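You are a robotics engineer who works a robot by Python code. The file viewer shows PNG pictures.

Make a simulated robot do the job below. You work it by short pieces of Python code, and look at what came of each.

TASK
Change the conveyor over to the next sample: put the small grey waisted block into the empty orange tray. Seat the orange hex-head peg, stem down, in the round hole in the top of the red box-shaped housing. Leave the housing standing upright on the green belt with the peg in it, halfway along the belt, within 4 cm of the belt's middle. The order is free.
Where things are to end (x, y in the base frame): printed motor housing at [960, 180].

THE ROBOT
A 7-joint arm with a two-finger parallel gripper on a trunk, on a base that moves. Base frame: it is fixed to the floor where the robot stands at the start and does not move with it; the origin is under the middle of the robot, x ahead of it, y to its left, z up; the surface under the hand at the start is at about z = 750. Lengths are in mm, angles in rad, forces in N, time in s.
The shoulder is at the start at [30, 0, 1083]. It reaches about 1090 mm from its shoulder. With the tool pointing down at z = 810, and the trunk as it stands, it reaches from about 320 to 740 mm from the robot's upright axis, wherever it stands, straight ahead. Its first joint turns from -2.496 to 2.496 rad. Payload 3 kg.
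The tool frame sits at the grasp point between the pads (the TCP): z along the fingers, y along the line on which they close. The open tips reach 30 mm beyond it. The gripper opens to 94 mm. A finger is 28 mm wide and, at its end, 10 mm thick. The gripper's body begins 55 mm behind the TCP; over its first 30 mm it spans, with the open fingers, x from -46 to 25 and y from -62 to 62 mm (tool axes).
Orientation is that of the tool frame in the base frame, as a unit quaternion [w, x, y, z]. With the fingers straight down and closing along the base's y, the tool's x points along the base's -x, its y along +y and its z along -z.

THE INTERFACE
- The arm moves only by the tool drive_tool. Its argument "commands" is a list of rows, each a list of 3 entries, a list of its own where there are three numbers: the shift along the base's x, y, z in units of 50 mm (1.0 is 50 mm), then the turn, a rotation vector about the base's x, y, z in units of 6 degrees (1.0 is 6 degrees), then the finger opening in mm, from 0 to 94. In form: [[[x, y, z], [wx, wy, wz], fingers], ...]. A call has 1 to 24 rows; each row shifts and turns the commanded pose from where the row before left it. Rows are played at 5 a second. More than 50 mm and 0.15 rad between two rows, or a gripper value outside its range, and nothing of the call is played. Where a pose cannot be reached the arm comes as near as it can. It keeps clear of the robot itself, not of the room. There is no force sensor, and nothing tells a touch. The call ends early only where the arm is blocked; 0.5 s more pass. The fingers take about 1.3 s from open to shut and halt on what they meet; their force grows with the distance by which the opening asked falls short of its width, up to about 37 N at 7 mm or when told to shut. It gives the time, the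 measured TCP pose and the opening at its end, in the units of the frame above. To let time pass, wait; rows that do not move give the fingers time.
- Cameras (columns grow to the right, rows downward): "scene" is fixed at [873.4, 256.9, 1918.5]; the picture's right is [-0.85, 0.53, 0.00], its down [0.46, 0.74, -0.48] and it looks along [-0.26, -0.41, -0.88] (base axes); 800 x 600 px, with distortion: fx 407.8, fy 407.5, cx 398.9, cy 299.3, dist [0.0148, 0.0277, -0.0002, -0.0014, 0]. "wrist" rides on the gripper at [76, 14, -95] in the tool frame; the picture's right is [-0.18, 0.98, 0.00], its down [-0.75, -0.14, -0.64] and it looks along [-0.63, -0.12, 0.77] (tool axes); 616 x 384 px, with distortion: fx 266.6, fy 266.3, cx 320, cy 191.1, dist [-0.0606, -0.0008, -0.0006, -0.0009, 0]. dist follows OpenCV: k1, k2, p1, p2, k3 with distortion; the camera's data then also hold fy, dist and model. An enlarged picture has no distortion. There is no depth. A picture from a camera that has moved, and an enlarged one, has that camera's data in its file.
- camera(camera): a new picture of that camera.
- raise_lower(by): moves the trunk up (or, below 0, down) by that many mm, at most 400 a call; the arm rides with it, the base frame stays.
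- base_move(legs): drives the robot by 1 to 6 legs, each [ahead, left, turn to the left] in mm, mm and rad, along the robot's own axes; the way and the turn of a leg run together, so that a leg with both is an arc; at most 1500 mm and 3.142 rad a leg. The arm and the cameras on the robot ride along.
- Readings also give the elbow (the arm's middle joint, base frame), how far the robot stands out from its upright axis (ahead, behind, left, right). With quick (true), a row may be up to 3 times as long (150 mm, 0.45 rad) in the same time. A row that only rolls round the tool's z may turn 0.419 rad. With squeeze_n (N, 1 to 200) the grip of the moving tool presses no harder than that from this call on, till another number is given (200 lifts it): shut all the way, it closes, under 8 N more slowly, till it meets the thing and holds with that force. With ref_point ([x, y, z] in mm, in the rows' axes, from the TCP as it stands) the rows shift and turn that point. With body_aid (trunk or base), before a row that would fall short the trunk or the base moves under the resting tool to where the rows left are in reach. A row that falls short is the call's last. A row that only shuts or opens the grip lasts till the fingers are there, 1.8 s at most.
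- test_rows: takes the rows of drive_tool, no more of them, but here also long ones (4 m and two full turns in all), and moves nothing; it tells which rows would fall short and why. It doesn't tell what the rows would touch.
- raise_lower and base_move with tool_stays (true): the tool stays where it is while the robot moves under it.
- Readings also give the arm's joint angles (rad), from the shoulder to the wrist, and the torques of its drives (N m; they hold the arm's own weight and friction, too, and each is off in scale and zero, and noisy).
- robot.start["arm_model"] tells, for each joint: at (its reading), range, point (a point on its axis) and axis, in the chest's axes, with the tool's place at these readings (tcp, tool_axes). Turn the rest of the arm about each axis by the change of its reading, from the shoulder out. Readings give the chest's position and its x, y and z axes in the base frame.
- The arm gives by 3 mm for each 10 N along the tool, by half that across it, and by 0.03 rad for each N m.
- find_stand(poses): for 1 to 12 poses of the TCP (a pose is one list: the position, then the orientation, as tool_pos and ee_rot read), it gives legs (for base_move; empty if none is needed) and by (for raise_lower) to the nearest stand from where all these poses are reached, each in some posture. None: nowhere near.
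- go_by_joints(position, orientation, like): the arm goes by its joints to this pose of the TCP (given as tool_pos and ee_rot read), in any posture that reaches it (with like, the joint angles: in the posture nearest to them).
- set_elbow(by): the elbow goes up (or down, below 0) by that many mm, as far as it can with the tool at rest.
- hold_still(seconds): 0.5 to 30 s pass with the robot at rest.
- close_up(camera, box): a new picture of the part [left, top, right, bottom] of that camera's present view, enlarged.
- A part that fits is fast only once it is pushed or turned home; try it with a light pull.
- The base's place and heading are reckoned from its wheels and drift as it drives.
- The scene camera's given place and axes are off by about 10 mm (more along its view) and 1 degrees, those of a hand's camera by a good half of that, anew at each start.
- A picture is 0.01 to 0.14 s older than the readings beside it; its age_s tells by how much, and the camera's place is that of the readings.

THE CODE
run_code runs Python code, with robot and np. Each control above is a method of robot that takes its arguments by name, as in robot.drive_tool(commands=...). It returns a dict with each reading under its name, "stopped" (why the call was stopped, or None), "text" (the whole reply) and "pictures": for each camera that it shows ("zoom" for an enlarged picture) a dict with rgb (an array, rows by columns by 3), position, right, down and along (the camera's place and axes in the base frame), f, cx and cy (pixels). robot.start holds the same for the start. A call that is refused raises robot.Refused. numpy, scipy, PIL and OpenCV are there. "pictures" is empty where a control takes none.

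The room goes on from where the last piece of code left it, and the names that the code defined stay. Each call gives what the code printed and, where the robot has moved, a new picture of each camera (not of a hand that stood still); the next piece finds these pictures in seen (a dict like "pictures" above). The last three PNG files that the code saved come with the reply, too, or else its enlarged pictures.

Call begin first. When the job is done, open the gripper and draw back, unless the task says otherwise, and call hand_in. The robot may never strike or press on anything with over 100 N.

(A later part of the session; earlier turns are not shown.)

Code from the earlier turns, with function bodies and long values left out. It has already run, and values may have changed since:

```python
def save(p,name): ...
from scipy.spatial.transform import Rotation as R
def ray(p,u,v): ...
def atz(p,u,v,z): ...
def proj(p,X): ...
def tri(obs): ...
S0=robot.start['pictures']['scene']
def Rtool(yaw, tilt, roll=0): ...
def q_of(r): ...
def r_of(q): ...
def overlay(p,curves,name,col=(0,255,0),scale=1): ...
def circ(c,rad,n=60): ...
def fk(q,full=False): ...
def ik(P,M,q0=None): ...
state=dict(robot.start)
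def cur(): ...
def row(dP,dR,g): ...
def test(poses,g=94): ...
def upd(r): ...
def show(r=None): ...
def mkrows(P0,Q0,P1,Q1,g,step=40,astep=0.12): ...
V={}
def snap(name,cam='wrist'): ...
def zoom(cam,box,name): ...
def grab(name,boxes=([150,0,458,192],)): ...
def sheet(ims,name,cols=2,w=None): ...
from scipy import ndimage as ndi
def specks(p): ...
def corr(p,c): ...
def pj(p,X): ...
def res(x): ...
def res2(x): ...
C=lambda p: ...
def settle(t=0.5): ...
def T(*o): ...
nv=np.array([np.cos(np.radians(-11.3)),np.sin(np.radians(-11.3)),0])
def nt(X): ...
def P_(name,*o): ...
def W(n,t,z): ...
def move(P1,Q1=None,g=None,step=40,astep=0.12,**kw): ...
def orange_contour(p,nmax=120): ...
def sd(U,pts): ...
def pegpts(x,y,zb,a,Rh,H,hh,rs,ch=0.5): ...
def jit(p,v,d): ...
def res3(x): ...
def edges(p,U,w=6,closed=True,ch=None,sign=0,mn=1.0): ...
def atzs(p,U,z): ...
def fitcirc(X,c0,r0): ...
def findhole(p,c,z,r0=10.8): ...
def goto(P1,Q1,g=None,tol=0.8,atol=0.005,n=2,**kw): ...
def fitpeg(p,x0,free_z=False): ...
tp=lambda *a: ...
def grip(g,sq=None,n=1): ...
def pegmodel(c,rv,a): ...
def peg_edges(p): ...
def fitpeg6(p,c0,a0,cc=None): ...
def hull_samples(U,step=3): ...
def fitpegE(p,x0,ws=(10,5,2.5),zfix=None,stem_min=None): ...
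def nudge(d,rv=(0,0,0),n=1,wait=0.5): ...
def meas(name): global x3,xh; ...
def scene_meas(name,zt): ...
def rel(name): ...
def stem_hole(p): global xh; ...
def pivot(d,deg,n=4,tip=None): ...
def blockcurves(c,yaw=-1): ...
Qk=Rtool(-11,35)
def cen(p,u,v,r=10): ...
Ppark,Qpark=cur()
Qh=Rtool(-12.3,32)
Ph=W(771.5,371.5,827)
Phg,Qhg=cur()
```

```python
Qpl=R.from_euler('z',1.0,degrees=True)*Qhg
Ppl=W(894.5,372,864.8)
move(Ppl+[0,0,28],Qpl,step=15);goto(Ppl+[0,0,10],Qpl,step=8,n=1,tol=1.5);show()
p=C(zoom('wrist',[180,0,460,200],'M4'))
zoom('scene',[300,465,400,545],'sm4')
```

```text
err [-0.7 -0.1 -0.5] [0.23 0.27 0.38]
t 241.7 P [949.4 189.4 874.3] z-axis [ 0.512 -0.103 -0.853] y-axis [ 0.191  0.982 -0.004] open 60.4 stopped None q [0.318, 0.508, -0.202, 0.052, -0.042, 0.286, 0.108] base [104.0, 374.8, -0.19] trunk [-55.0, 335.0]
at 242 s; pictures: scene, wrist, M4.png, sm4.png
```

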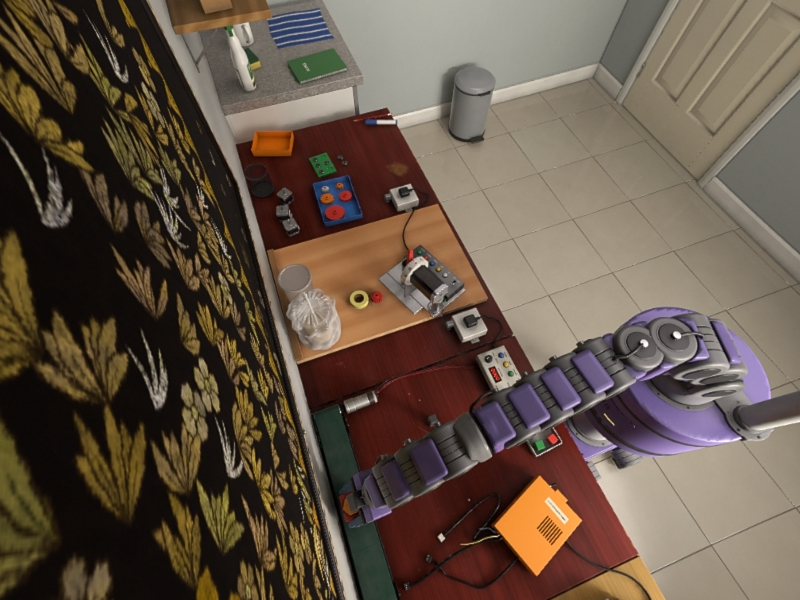

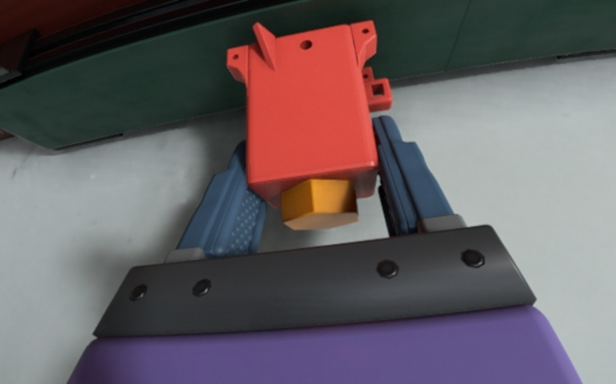

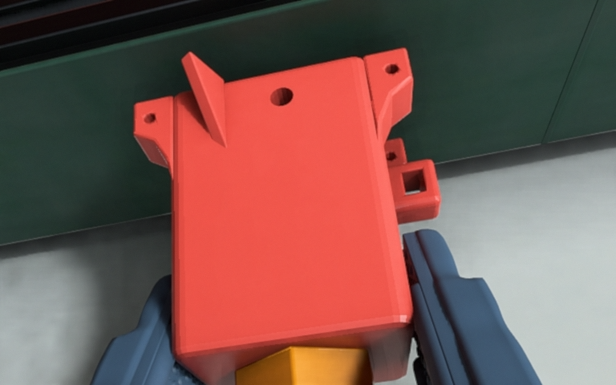

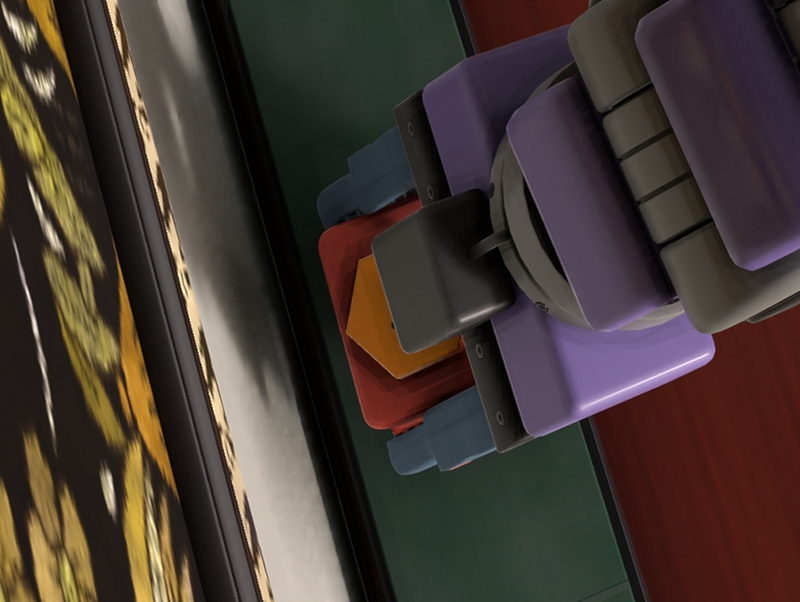

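```python
p=C(V['M4'])
print('foot front',nt(atz(p,195,92,798.8)),nt(atz(p,350,58,798.8)),'fin',nt(atz(p,187,52,798.8)))
print('belt near',nt(atz(p,0,73,789.2)),nt(atz(p,300,1,789.2)),'far',nt(atz(p,0,246,789.2)),nt(atz(p,616,132,789.2)))
p=C(V['M2']);print('on the desk: foot front',nt(atz(p,200,65,751)),nt(atz(p,350,33,751)))
nudge([0,0,-7],n=5);show();zoom('wrist',[180,0,460,200],'M5')
nudge([0,0,-2.5],n=3);show();zoom('wrist',[180,0,460,200],'M6')
nudge([0,0,-1.5],n=2);show();zoom('wrist',[180,0,460,200],'M7')
for k in ['M4','M5','M6','M7']:
    g=ndi.gaussian_filter(np.asarray(V[k]['rgb']).astype(float)[:160,10:60,1].mean(1),1);g2=ndi.gaussian_filter(np.asarray(V[k]['rgb']).astype(float)[200:300,10:30,0].mean(1),1)
    d=np.gradient(g2);i=np.argmax(d);print(k,200+(d[i-3:i+4]@np.arange(i-3,i+4))/d[i-3:i+4].sum())
```

```text
foot front [877.3 348.4 798.8] [876.7 393.  798.8] fin [865.4 350.8 798.8]
belt near [866.9 294.5 789.2] [865.5 381.8 789.2] far [940.3 234.3 789.2] [937.2 489.9 789.2]
on the desk: foot front [752.6 348.7 751. ] [753.3 395.2 751. ]
t 243.4 P [951.  189.1 869.6] z-axis [ 0.512 -0.103 -0.853] y-axis [ 0.191  0.982 -0.004] open 60.4 stopped None q [0.316, 0.511, -0.201, 0.051, -0.047, 0.283, 0.11] base [104.0, 374.8, -0.19] trunk [-55.0, 335.0]
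t 244.9 P [950.2 189.2 867.5] z-axis [ 0.512 -0.103 -0.853] y-axis [ 0.191  0.982 -0.004] open 60.4 stopped None q [0.318, 0.51, -0.201, 0.054, -0.045, 0.279, 0.108] base [103.9, 374.8, -0.19] trunk [-55.0, 335.0]
t 246.0 P [949.2 189.1 865.1] z-axis [ 0.512 -0.103 -0.853] y-axis [ 0.191  0.982 -0.004] open 60.4 stopped None q [0.316, 0.511, -0.201, 0.054, -0.047, 0.279, 0.11] base [103.9, 374.8, -0.19] trunk [-55.0, 335.0]
M4 256.0249029788856
M5 266.1794460655903
M6 271.87365084866053
M7 274.8227474859384
at 246 s; pictures: scene, wrist, M5.png, M6.png, M7.png
```

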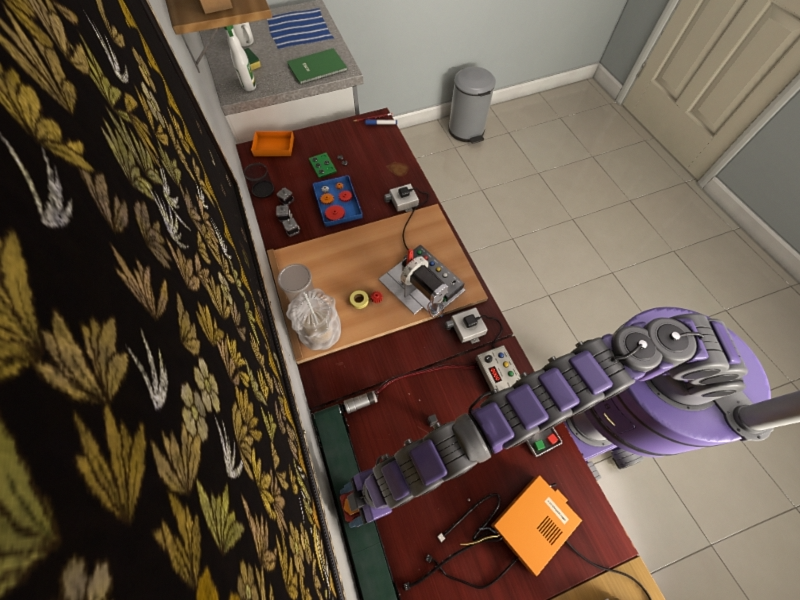

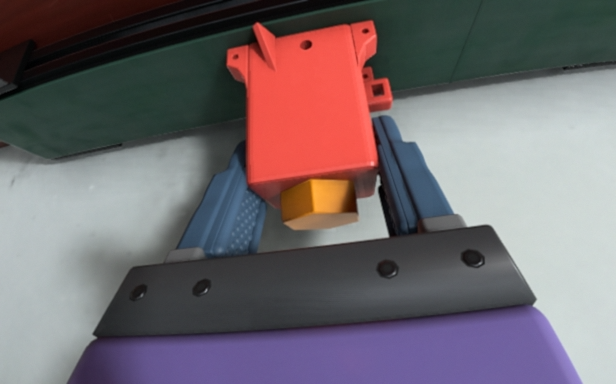

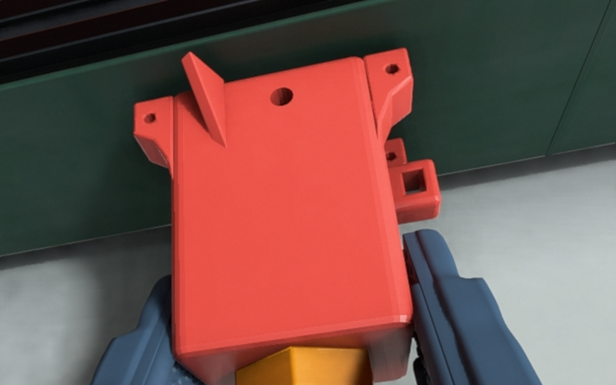

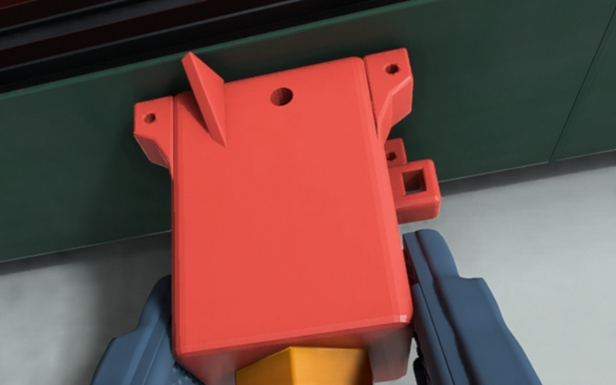

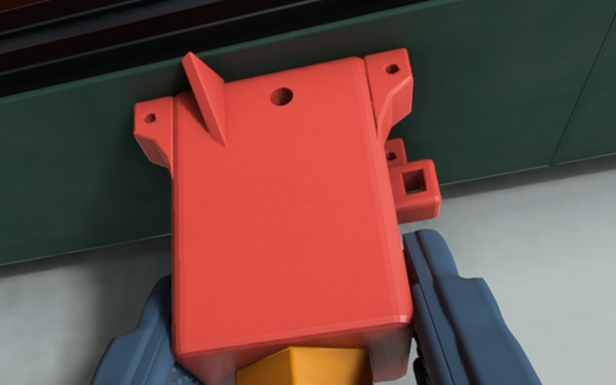

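```python
def edge_y():
    p=zoom('wrist',[180,0,460,200],'M8')
    g2=ndi.gaussian_filter(np.asarray(p['rgb']).astype(float)[200:320,10:30,0].mean(1),1)
    d=np.gradient(g2);i=np.argmax(d);return 200+(d[i-3:i+4]@np.arange(i-3,i+4))/d[i-3:i+4].sum()
nudge([0,0,2]);nudge(W(4,0,0),n=2);e0=edge_y();print(e0,cur()[0])
cnt=0
for i in range(6):
    nudge([0,0,-1.5],n=2);e=edge_y();print(e,cur()[0],state['joint torques'][1:4])
    cnt=cnt+1 if e-e0<0.8 else 0
    e0=e
    if cnt>=2:break
show()
```

```text
267.0098186230756 [952.8 186.  867.3]
269.1122231156731 [952.3 186.8 866. ] [-22.08, 0.08, -7.37]
269.05264503748776 [952.3 186.8 865.9] [-16.83, -0.42, -2.59]
269.0197754227525 [952.1 186.9 865.9] [-12.93, -0.37, 0.69]
t 251.5 P [952.1 186.9 865.9] z-axis [ 0.515 -0.104 -0.851] y-axis [ 0.191  0.982 -0.004] open 60.4 stopped None q [0.307, 0.522, -0.194, 0.04, -0.058, 0.288, 0.105] base [103.9, 374.8, -0.19] trunk [-55.0, 335.0]
at 252 s; pictures: scene, wrist, M8.png
```

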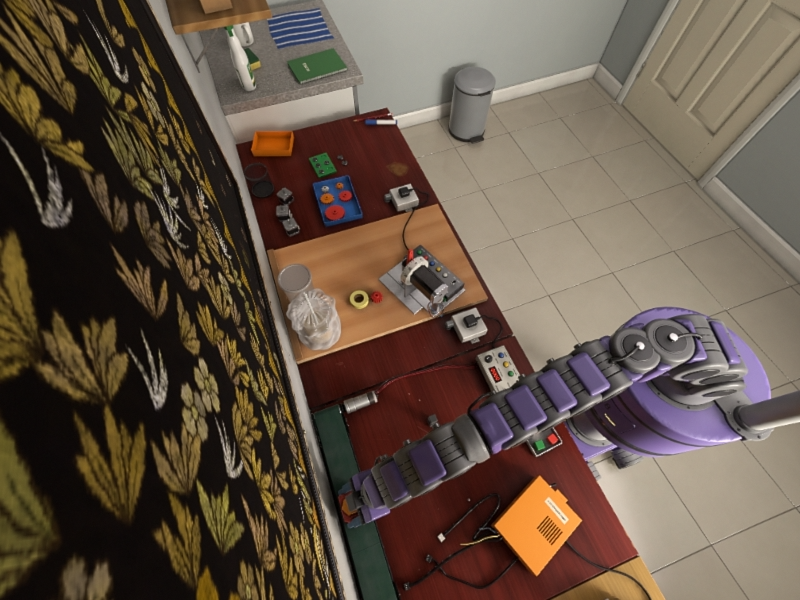

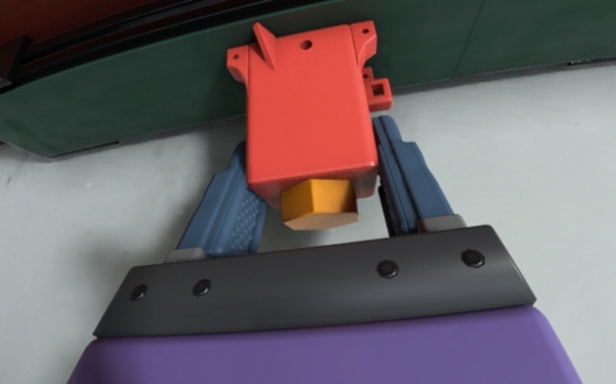

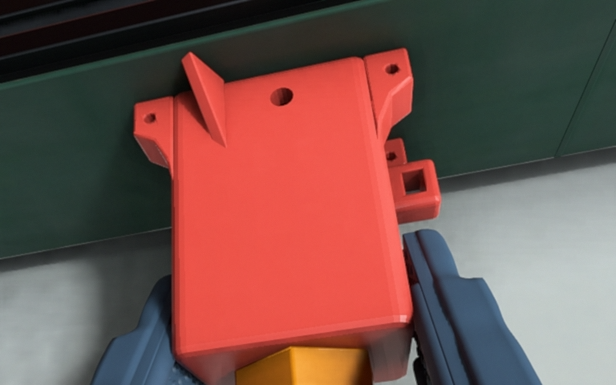

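```python
nudge([0,0,2.8],n=2);print(state['joint torques'])
grip(65,None,2);grip(74,None,1);grip(88,None,1);settle();show()
zoom('wrist',[180,0,460,200],'M9')
P,Q=cur()
move(P+W(-20,0,35),Q,step=10);move(P+W(-70,0,80),Q,step=20);settle();show()
zoom('wrist',[200,0,440,170],'M10')
zoom('scene',[300,465,400,545],'sm5')
```

```text
[-0.3, -22.09, 0.29, -6.73, -0.1, -0.83, 0.0]
t 255.3 P [953.  187.5 866.8] z-axis [ 0.517 -0.107 -0.849] y-axis [ 0.191  0.982 -0.008] open 87.2 stopped None q [0.305, 0.518, -0.195, 0.044, -0.059, 0.286, 0.108] base [103.9, 374.8, -0.19] trunk [-55.0, 335.0]
t 258.5 P [885.2 200.9 947.4] z-axis [ 0.515 -0.104 -0.851] y-axis [ 0.191  0.982 -0.004] open 87.2 stopped None q [0.363, 0.36, -0.258, 0.213, 0.251, 0.202, -0.002] base [103.9, 374.8, -0.19] trunk [-55.0, 335.0]
at 258 s; pictures: scene, wrist, M9.png, M10.png, sm5.png
```

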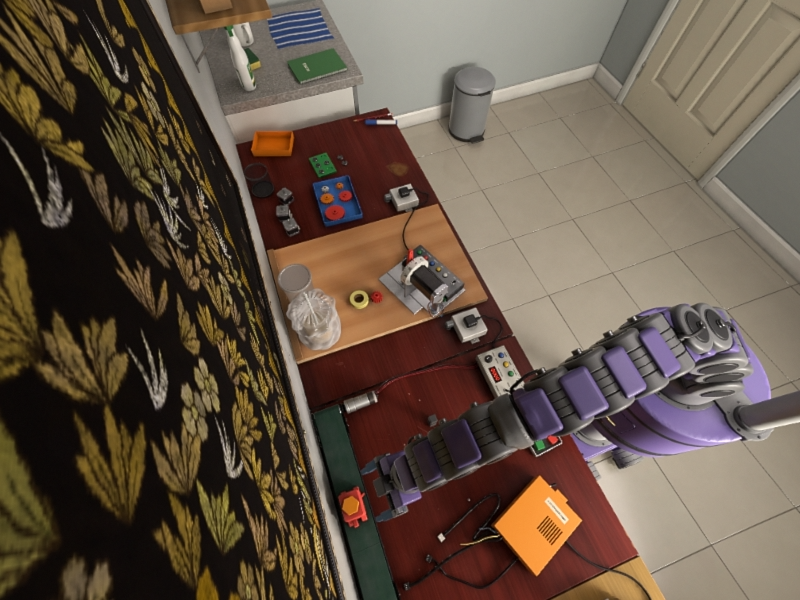

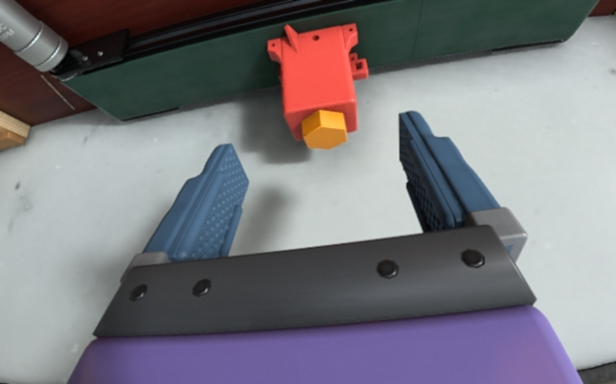

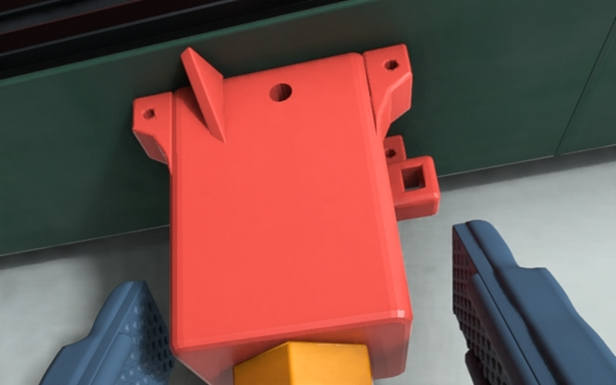

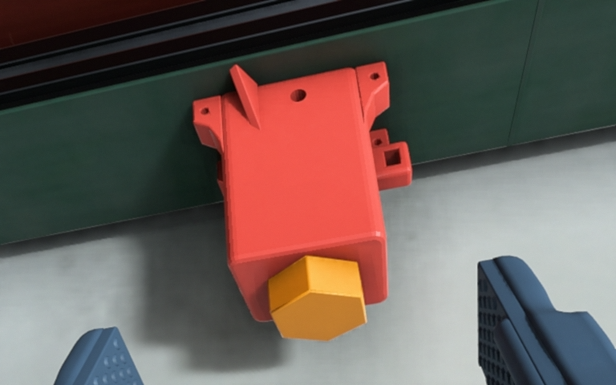

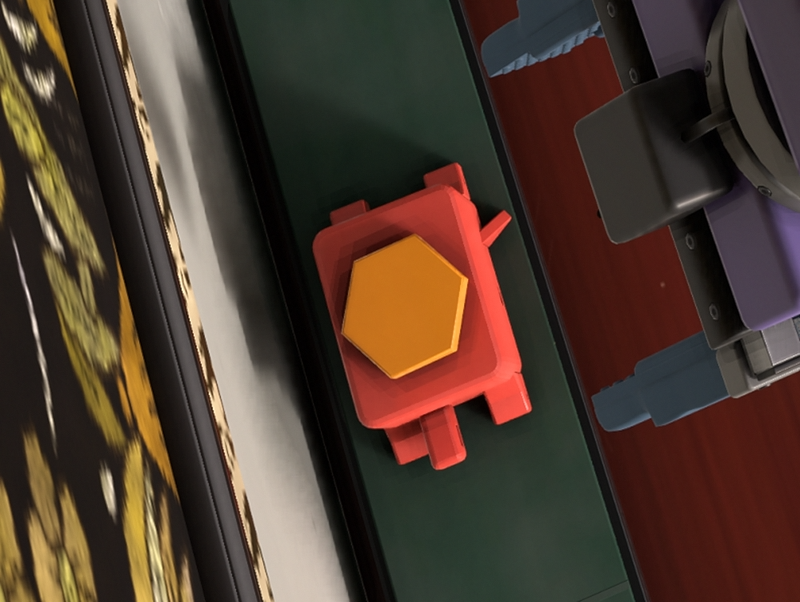

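```python
print('by scene',atz(V['sm5'],402,307,880.5)[:2]+[12.8,14.9])
p=C(V['M10']);hx=np.mean([atz(p,u,v,880.5) for u,v in [(310,290),(361,297),(366,322),(329,340),(281,336),(271,312)]],0);print('by wrist',hx,'less drift',hx[:2]-[0.3,5.9])
move(W(680,300,960),Qk,g=46)
goto(Ppark+W(-18,0,42),Qk,n=1,tol=1.5,step=25);show()
BP=W(625+14.5,250,806)
p=C(zoom('wrist',[235,30,395,170],'K4'));overlay(p,blockcurves(BP,-10),'a.png',scale=1.5)
```

```text
by scene [958.676 180.58 ]
by wrist [961.203 186.954 880.5  ] less drift [960.903 181.054]
err [0.5 0.4 0.9] [-0.07  0.03 -0.22]
t 263.0 P [644.7 126.  852.9] z-axis [ 0.562 -0.113 -0.819] y-axis [ 0.195  0.981 -0.001] open 46.1 stopped None q [0.201, 0.248, 0.332, 0.531, 0.148, -0.105, -0.953] base [103.9, 374.8, -0.19] trunk [-47.0, 343.0]
at 263 s; pictures: scene, wrist, K4.png, a.png
```

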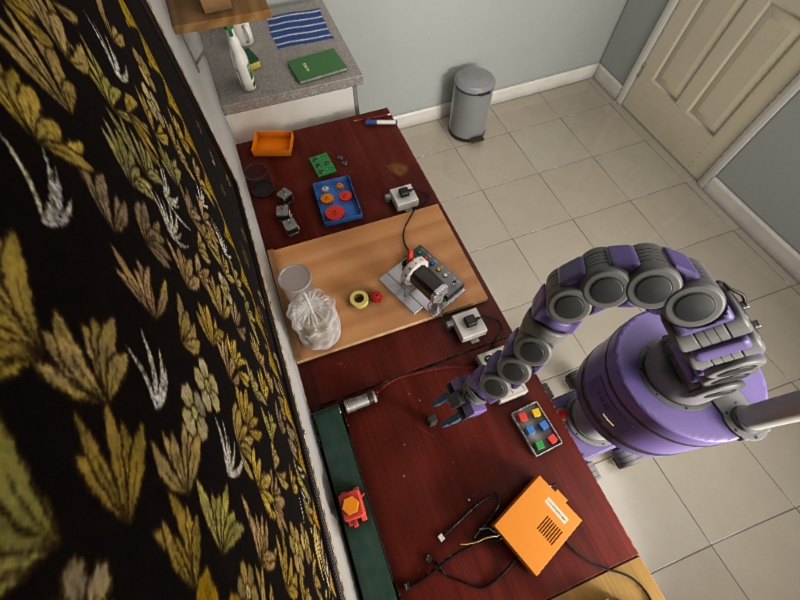

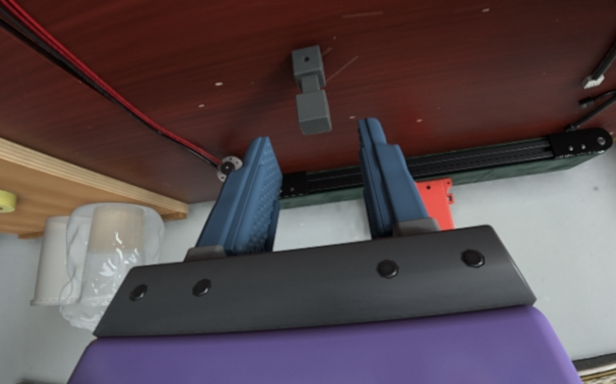

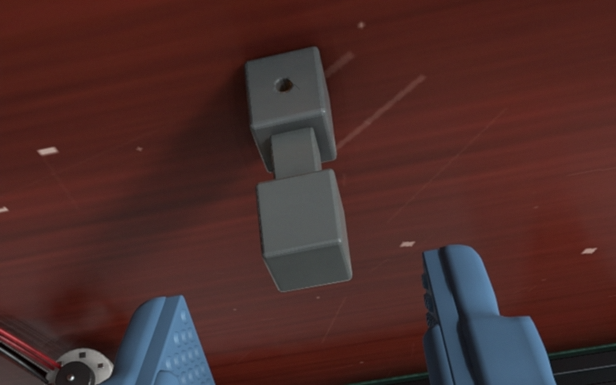

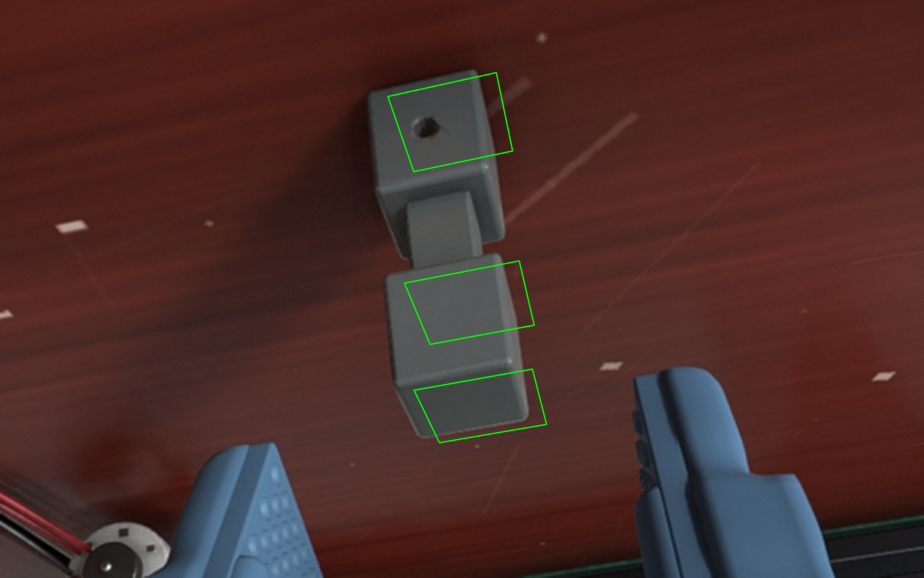

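```python
goto(W(624,247.3,811),Qk,n=1,tol=1.5,step=12);show()
zoom('wrist',[235,55,395,195],'K5')
grip(28,18);grip(0,18,3);settle();show();Pbg,Qbg=cur()
zoom('wrist',[235,55,395,195],'K6')
if 14<state['opening']<21:
    move(Pbg+[0,0,30],Qbg,step=10);move(W(620,300,960),Qk,step=30);move(W(560,385,1080),Rtool(-11,20));settle();show()
    zoom('wrist',[235,55,395,195],'K7')
```

```text
err [-0.4 -1.3  0. ] [ 0.21 -0.11 -0.  ]
t 266.1 P [660.  118.9 811. ] z-axis [ 0.565 -0.106 -0.819] y-axis [0.191 0.982 0.004] open 46.1 stopped None q [0.12, 0.288, 0.407, 0.497, 0.056, -0.101, -0.962] base [103.9, 374.8, -0.19] trunk [-47.0, 343.0]
t 268.6 P [658.9 120.9 810.6] z-axis [ 0.566 -0.107 -0.817] y-axis [0.188 0.982 0.001] open 18.0 stopped None q [0.12, 0.288, 0.403, 0.499, 0.058, -0.103, -0.96] base [103.9, 374.8, -0.19] trunk [-47.0, 343.0]
t 273.0 P [ 625.4  265.7 1081.2] z-axis [ 0.331 -0.072 -0.941] y-axis [ 0.193  0.981 -0.007] open 17.9 stopped None q [0.152, 0.075, -0.195, 0.473, 0.586, 0.241, -0.384] base [104.0, 374.8, -0.19] trunk [-47.0, 343.0]
at 273 s; pictures: scene, wrist, K5.png, K6.png, K7.png
```

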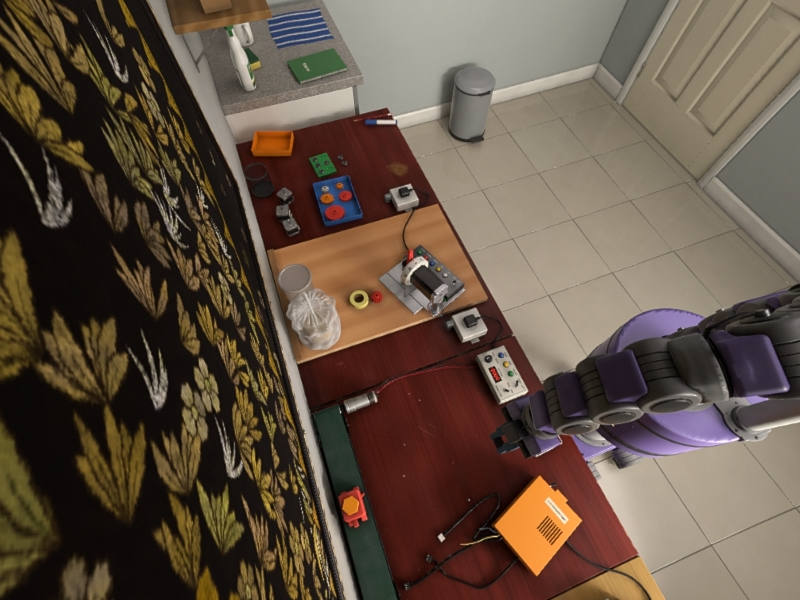

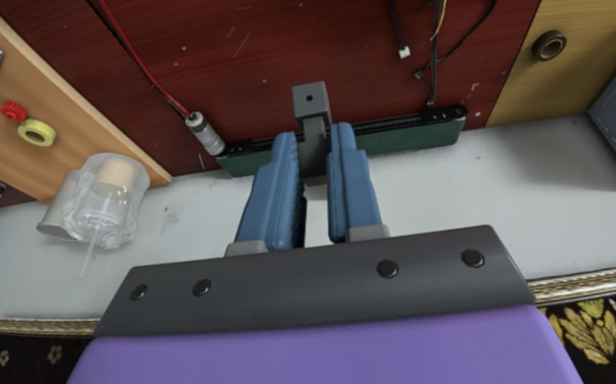

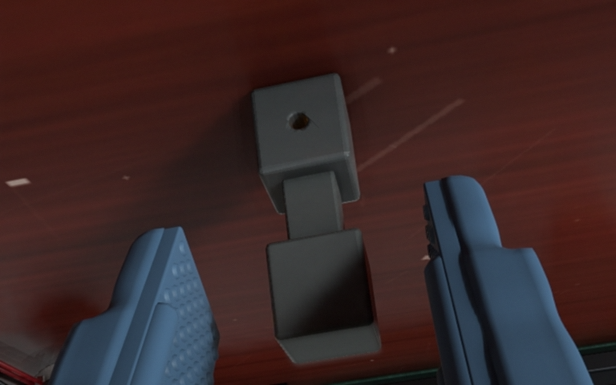

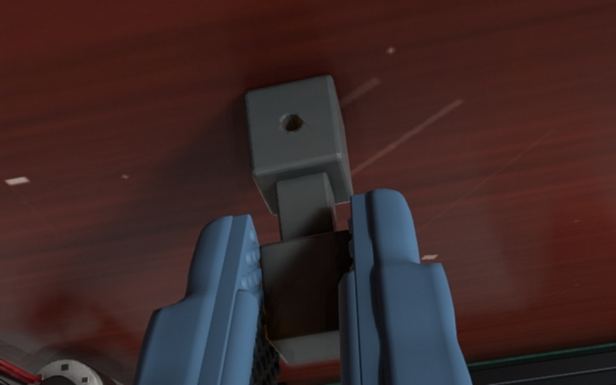

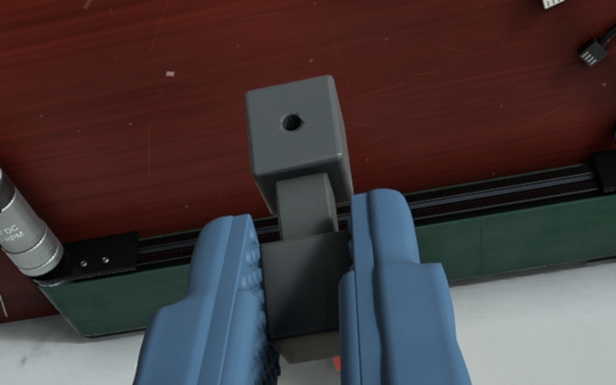

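```python
def atn(p,u,v,n):
    o,d=ray(p,u,v);return o+d*(n-o@nv)/(d@nv)
print('bin',nt(atz(S0,468,141,0)),'shelf at wall',nt(atn(S0,175,33,942)),'bracket',nt(atn(S0,200,68,942)),'counter corner',nt(atz(S0,363,78,850)),'tray',nt(atz(S0,272,143,770)),'cup',nt(atz(S0,260,187,751)))
r=upd(robot.base_move(legs=[[-90,0,0],[0,-650,0]]));show()
r=upd(robot.base_move(legs=[[0,-620,0]]));show()
b=state['robot x, y, heading'];print(nt(np.array([b[0],b[1],0])))
```

```text
bin [ -441.7 -1553.1     0. ] shelf at wall [ 942.  -761.2 1339.8] bracket [ 942.  -964.5 1137.5] counter corner [  363.1 -1181.5   850. ] tray [  808.2 -1026.6   770. ] cup [ 903.7 -827.1  751. ]
t 277.9 P [ 401.2 -376.3 1080.6] z-axis [ 0.334 -0.067 -0.94 ] y-axis [0.211 0.977 0.005] open 17.9 stopped None q [0.154, 0.075, -0.192, 0.475, 0.585, 0.239, -0.389] base [-114.7, -253.3, -0.211] trunk [-46.0, 344.0]
t 281.5 P [ 272.3 -970.2 1081.3] z-axis [ 0.33  -0.083 -0.94 ] y-axis [ 0.212  0.977 -0.011] open 17.9 stopped None q [0.152, 0.073, -0.194, 0.475, 0.585, 0.239, -0.389] base [-245.8, -858.5, -0.217] trunk [-46.0, 344.0]
[ -72.8 -890.     0. ]
at 281 s; pictures: scene, wrist
```

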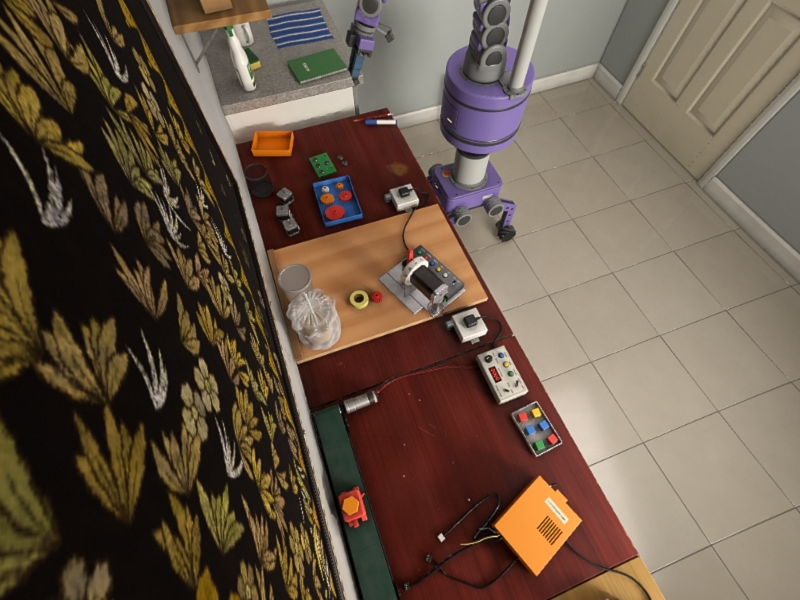

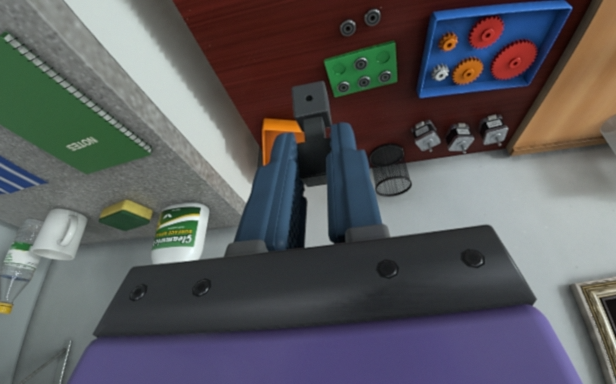

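```python
poses=[(W(400,-900,1050),Rtool(-12,-5)),(W(620,-840,1000),Rtool(-12,20)),(W(660,-900,950),Rtool(-50,20))]
print(test(poses,g=0)['text'])
for i,(p,q) in enumerate(poses):
    move(p,q);settle();show();snap('T%d'%i)
    if i>0:
        u,v=proj(C(V['T%d'%i]),W(800,-1020,770));print(u,v);u=int(u);v=max(int(v),75)
        zoom('wrist',[u-120,v-75,u+120,v+75],'Tz%d'%i)
sheet([V[k]['rgb'] for k in ['T0','T1','Tz1','Tz2']],'a.png')
```

```text
every row is in reach
t 283.9 P [ 215.5 -968.7 1049.6] z-axis [-0.084  0.027 -0.996] y-axis [0.209 0.978 0.009] open 17.9 stopped None q [0.26, 0.117, -0.262, 0.412, 0.524, 0.412, -0.302] base [-246.4, -857.7, -0.217] trunk [-46.0, 344.0]
t 286.9 P [ 441.5 -946.6  999.8] z-axis [ 0.336 -0.077 -0.939] y-axis [ 0.211  0.977 -0.005] open 17.9 stopped None q [0.284, 0.248, -0.33, 0.283, 0.503, 0.281, -0.002] base [-246.5, -858.1, -0.217] trunk [-46.0, 344.0]
223.9786778758691 134.53857511145776
t 289.1 P [  470.9 -1012.3   948.4] z-axis [ 0.221 -0.258 -0.941] y-axis [0.767 0.642 0.004] open 17.9 stopped None q [0.414, 0.347, -0.368, 0.171, 0.077, 0.36, 0.918] base [-246.5, -858.0, -0.217] trunk [-46.0, 344.0]
329.39491702825865 142.66242744573947
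at 289 s; pictures: scene, wrist, Tz1.png, Tz2.png, a.png
```

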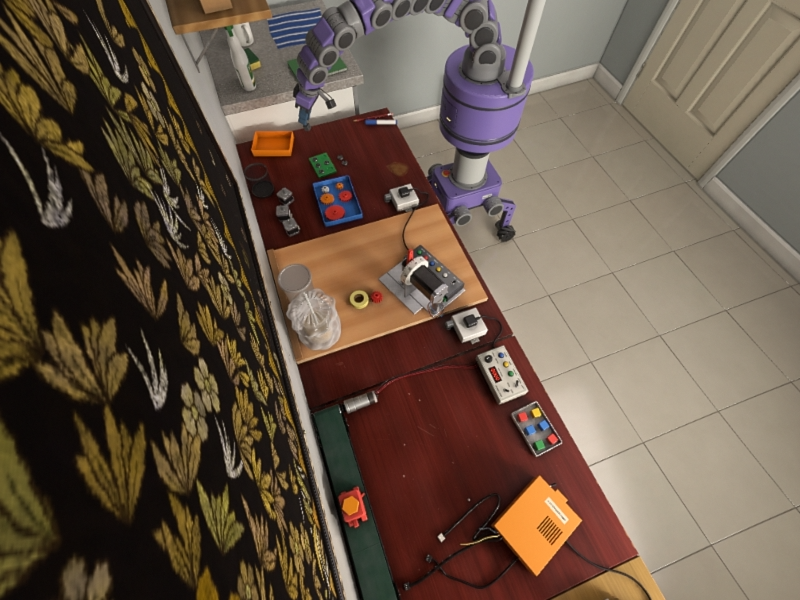

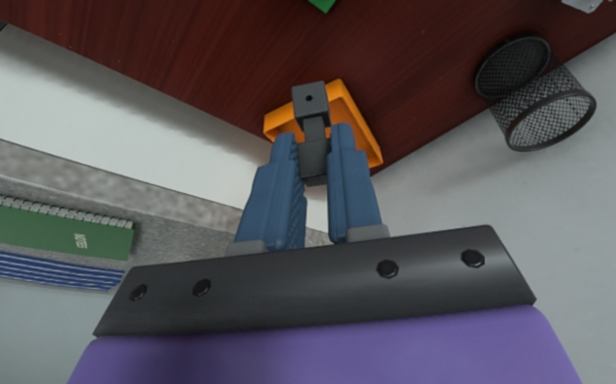

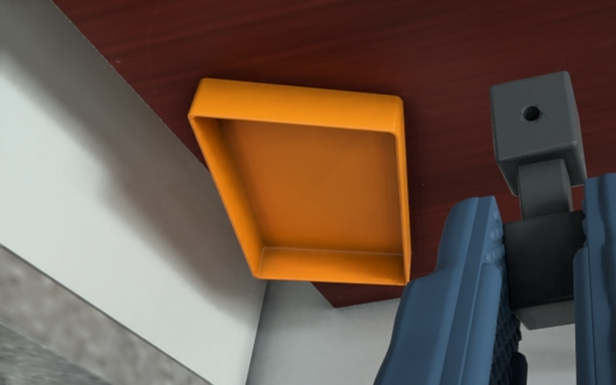

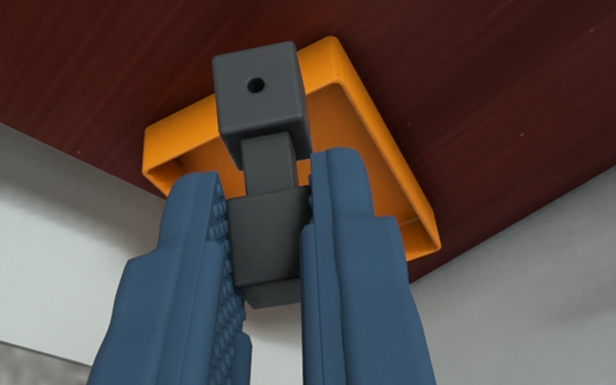

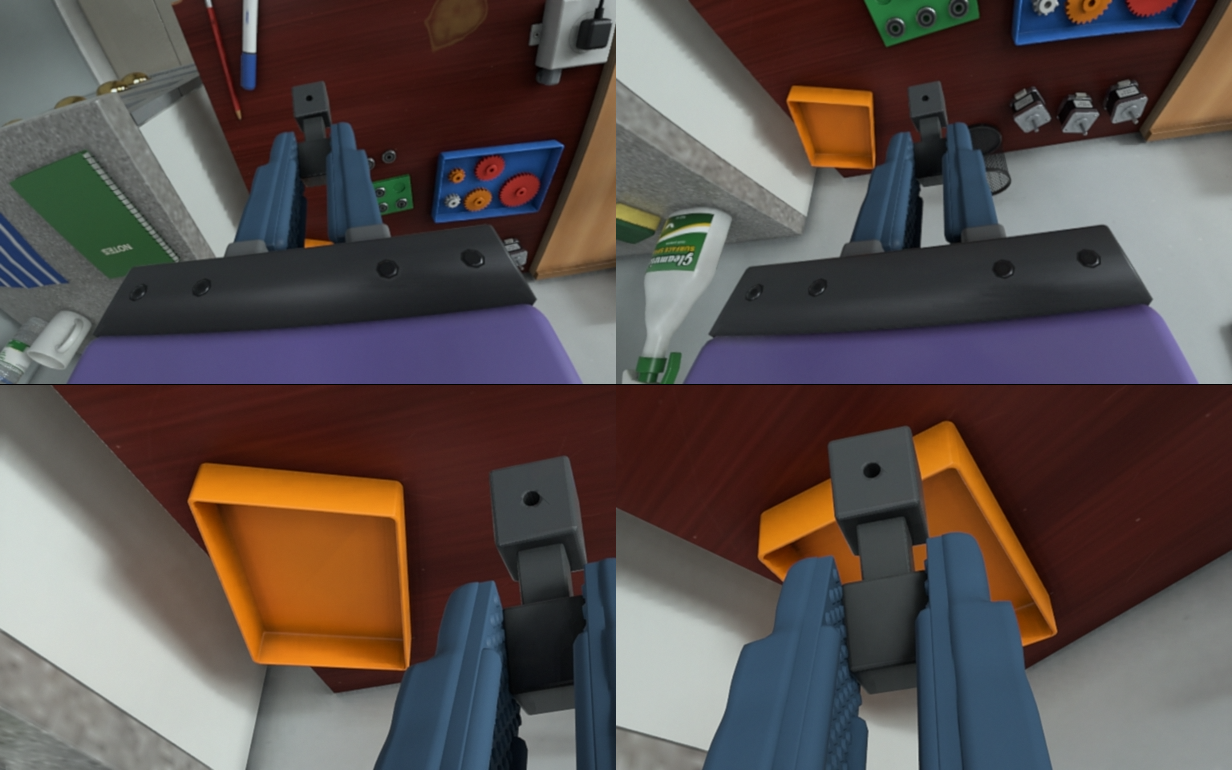

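```python
a=P_('rim near R',('Tz1',189,116),('Tz2',142,173))
b=P_('rim near L',('Tz1',402,132),('Tz2',339,81))
c=P_('rim far L',('Tz1',408,286),('Tz2',441,249))
P_('bottom near R',('Tz1',202,79),('Tz2',145,129))
P_('bottom near L',('Tz1',402,97),('Tz2',333,36))
zr=(a[2]+b[2]+c[2])/3;d=atz(C(V['Tz1']),252,279,zr);print(nt(d))
TC=(a+b+c+d)/4;print('tray centre',TC,nt(TC),np.linalg.norm(a-b),np.linalg.norm(c-b),np.degrees(np.arctan2(*((c-b)[[1,0]]))))
for k,u,v in [('Tz1',335,308),('Tz1',55,0),('Tz2',410,283),('Tz2',616,166),('T1',1140-616,133)]: print('desk edge',k,nt(atz(C(V[k]),u,v,751)))
snapT2=V['T2']
P_('counter top back corner',('T1',804-616,231),('T2',305,246))
P_('notebook corner',('T0',125,277),('T2',128,260))
for z in(880,900,920): print(z,[nt(atz(C(V['T0']),u,v,z)) for u,v in[(97,97),(150,190),(195,257)]],[nt(atz(C(V['T1']),u,v,z)) for u,v in[(0,133),(188,231)]])
print('cup rim',[nt(atz(C(V['T2']),550,122,z)) for z in (830,850)],'cup foot',nt(atz(C(V['T2']),513,67,751)))
```

```text
rim near R [  492.2 -1168.4   780.2] [  711.6 -1049.3   780.2] [0.3 0.3]
rim near L [  544.5 -1068.8   787.5] [ 743.3 -941.4  787.5] [0.7 0.7]
rim far L [  689.3 -1161.9   770.2] [  903.6 -1004.3   770.2] [0.5 0.5]
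bottom near R [  492.3 -1168.    749.9] [  711.6 -1048.9   749.9] [0.6 0.6]
bottom near L [  550.6 -1075.7   747.5] [ 750.7 -947.   747.5] [0.3 0.3]
[  854.3 -1105.3   779.3]
tray centre [  586.804 -1162.577   779.281] [  803.2 -1025.1   779.3] 112.64956929413913 173.02924047780135 -32.718548608742886
desk edge Tz1 [  944.9 -1090.1   751. ]
desk edge Tz1 [  655.2 -1087.9   751. ]
desk edge Tz2 [  943.7 -1059.    751. ]
desk edge Tz2 [ 944.4 -901.8  751. ]
desk edge T1 [ 944.1 -495.2  751. ]
counter top back corner [  526.5 -1126.8   948.9] [  737.1 -1001.8   948.9] [10.9 10.9]
notebook corner [  363.8 -1382.9   896.1] [  627.7 -1284.8   896.1] [2.7 2.7]
880 [array([  358.7, -1143.1,   880. ]), array([  480.9, -1150.5,   880. ]), array([  612.2, -1151.3,   880. ])] [array([  626.7, -1167. ,   880. ]), array([  908.6, -1134.3,   880. ])]
900 [array([  356.9, -1124.8,   900. ]), array([  470.3, -1131.7,   900. ]), array([  592. , -1132.4,   900. ])] [array([  614.3, -1130.4,   900. ]), array([  866.2, -1101.1,   900. ])]
920 [array([  355.1, -1106.6,   920. ]), array([  459.6, -1112.9,   920. ]), array([  571.7, -1113.5,   920. ])] [array([  601.9, -1093.7,   920. ]), array([  823.7, -1068. ,   920. ])]
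cup rim [array([ 915. , -796.4,  830. ]), array([ 879.8, -799. ,  850. ])] cup foot [ 896.2 -797.3  751. ]
at 289 s; pictures: none, as the robot has not moved
```

```python
Qt=Rtool(-25,35);fwd=np.array([np.cos(np.radians(-25)),np.sin(np.radians(-25)),0])
Pt=np.array([TC[0],TC[1],813.5])-(14.5+8)*fwd
print(nt(Pt));r=test([(Pt+[0,0,110]-40*fwd,Qt),(Pt+[0,0,50],Qt),(Pt,Qt)],g=0);print(r['text'])
if 'every row' in r['text']:
    move(Pt+[0,0,110]-40*fwd,Qt,step=30);settle();show();zoom('wrist',[170,0,470,190],'T3')
    goto(Pt+[0,0,50],Qt,step=15,n=1,tol=2);show();zoom('wrist',[170,0,470,190],'T4')
    zoom('scene',[230,95,340,178],'st0')
```

```text
[  781.4 -1019.7   813.5]
every row is in reach
t 291.7 P [  531.9 -1134.8   921.8] z-axis [ 0.519 -0.243 -0.819] y-axis [ 0.421  0.907 -0.003] open 17.9 stopped None q [0.63, 0.412, -0.377, 0.143, 0.009, 0.222, 0.379] base [-246.5, -858.1, -0.217] trunk [-51.0, 339.0]
err [-0.1 -1.2  0.3] [ 0.07 -0.18  0.09]
t 295.2 P [  566.3 -1154.3   863.8] z-axis [ 0.523 -0.241 -0.818] y-axis [0.421 0.907 0.002] open 17.9 stopped None q [0.539, 0.515, -0.29, 0.054, -0.194, 0.262, 0.363] base [-246.5, -858.1, -0.217] trunk [-51.0, 339.0]
at 295 s; pictures: scene, wrist, T3.png, T4.png, st0.png
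```

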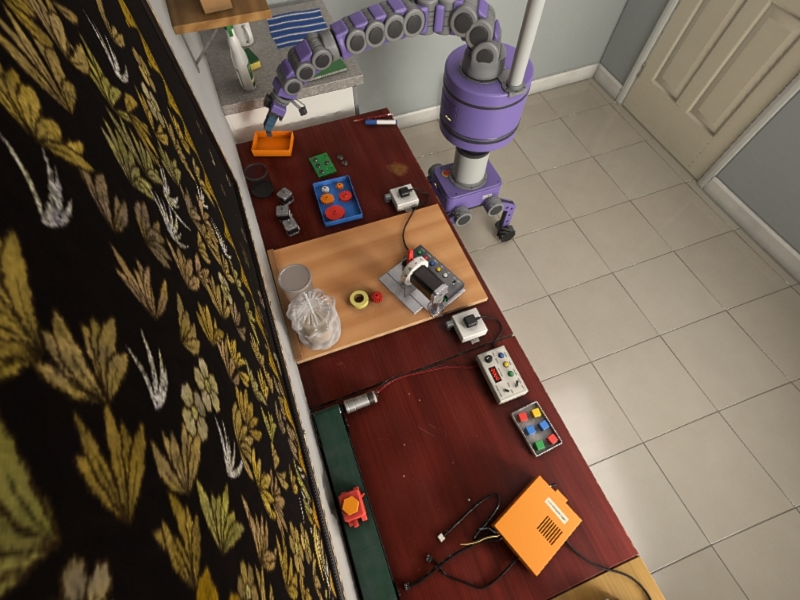

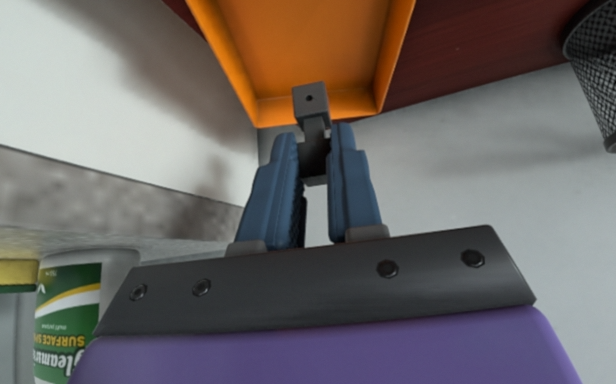

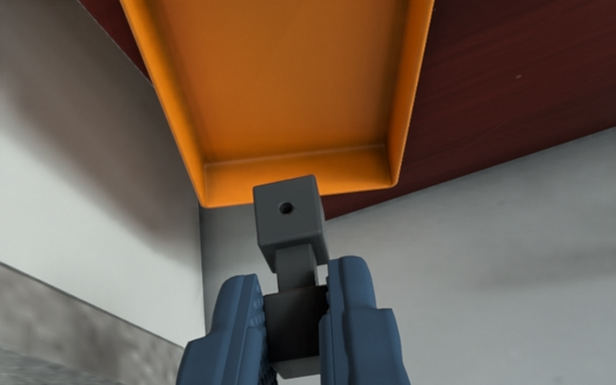

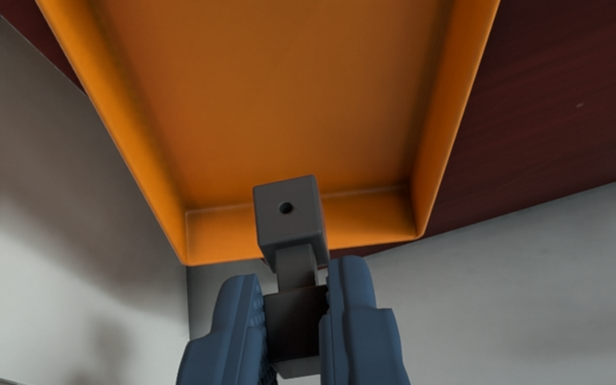

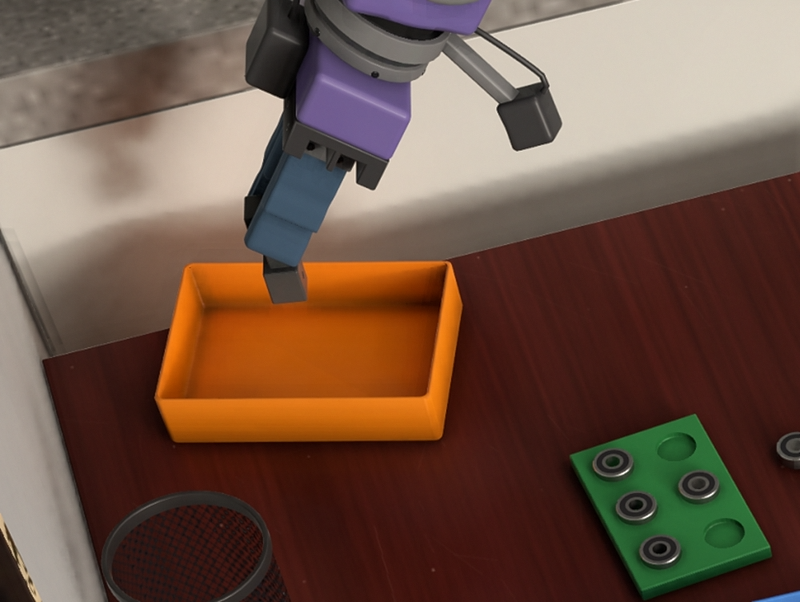

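```python
P_('rim far L',('Tz1',408,286),('Tz2',441,249),('T3',397,186),('T4',424,238))
P_('rim far R',('Tz1',252,279),('T3',202,208),('T4',184,265))
P_('floor far R',('Tz1',263,247),('T3',206,165),('T4',187,211))
P_('floor far L',('T3',388,144),('T4',412,186))
P,Q=cur();move(np.r_[P[:2],822],Q,step=8);settle();show()
t0=state['joint torques'][1];print(state['joint torques'])
for i in range(10):
    nudge([0,0,-1.5],n=2);print(cur()[0],state['joint torques'][1:6])
    if state['joint torques'][1]-t0>3: break
zoom('wrist',[170,0,470,190],'T5')
zoom('scene',[230,95,340,178],'st1')
```

```text
rim far L [  673.7 -1149.3   781.6] [ 885.9 -995.   781.6] [2.6 1.5 2.1 1.6]
rim far R [  617.4 -1246.5   779.7] [  849.7 -1101.3   779.7] [3.  1.8 1.2]
floor far R [  610.5 -1235.2   759.5] [  840.7 -1091.6   759.5] [2.4 0.9 1.6]
floor far L [  663.7 -1146.8   758.4] [ 875.6 -994.5  758.4] [0. 0.]
t 297.4 P [  567.7 -1156.6   822.6] z-axis [ 0.523 -0.241 -0.818] y-axis [0.421 0.907 0.002] open 17.9 stopped None q [0.504, 0.545, -0.265, 0.047, -0.244, 0.246, 0.367] base [-246.5, -858.1, -0.217] trunk [-51.0, 339.0]
[-0.37, -19.8, -0.67, -5.65, -0.23, -0.59, -0.07]
[  566.3 -1156.8   821.3] [-19.8, -0.32, -5.26, -0.29, -0.57]
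[  566.3 -1154.3   819.3] [-19.76, -0.56, -5.6, -0.26, -0.57]
[  565.5 -1154.4   817.7] [-19.75, -0.45, -5.55, -0.26, -0.52]
[  567.  -1155.9   816. ] [-19.74, -0.5, -5.42, -0.26, -0.56]
[  564.4 -1153.5   815.2] [-14.9, -1.05, -1.34, -0.06, 0.65]
at 303 s; pictures: scene, wrist, T5.png, st1.png
```

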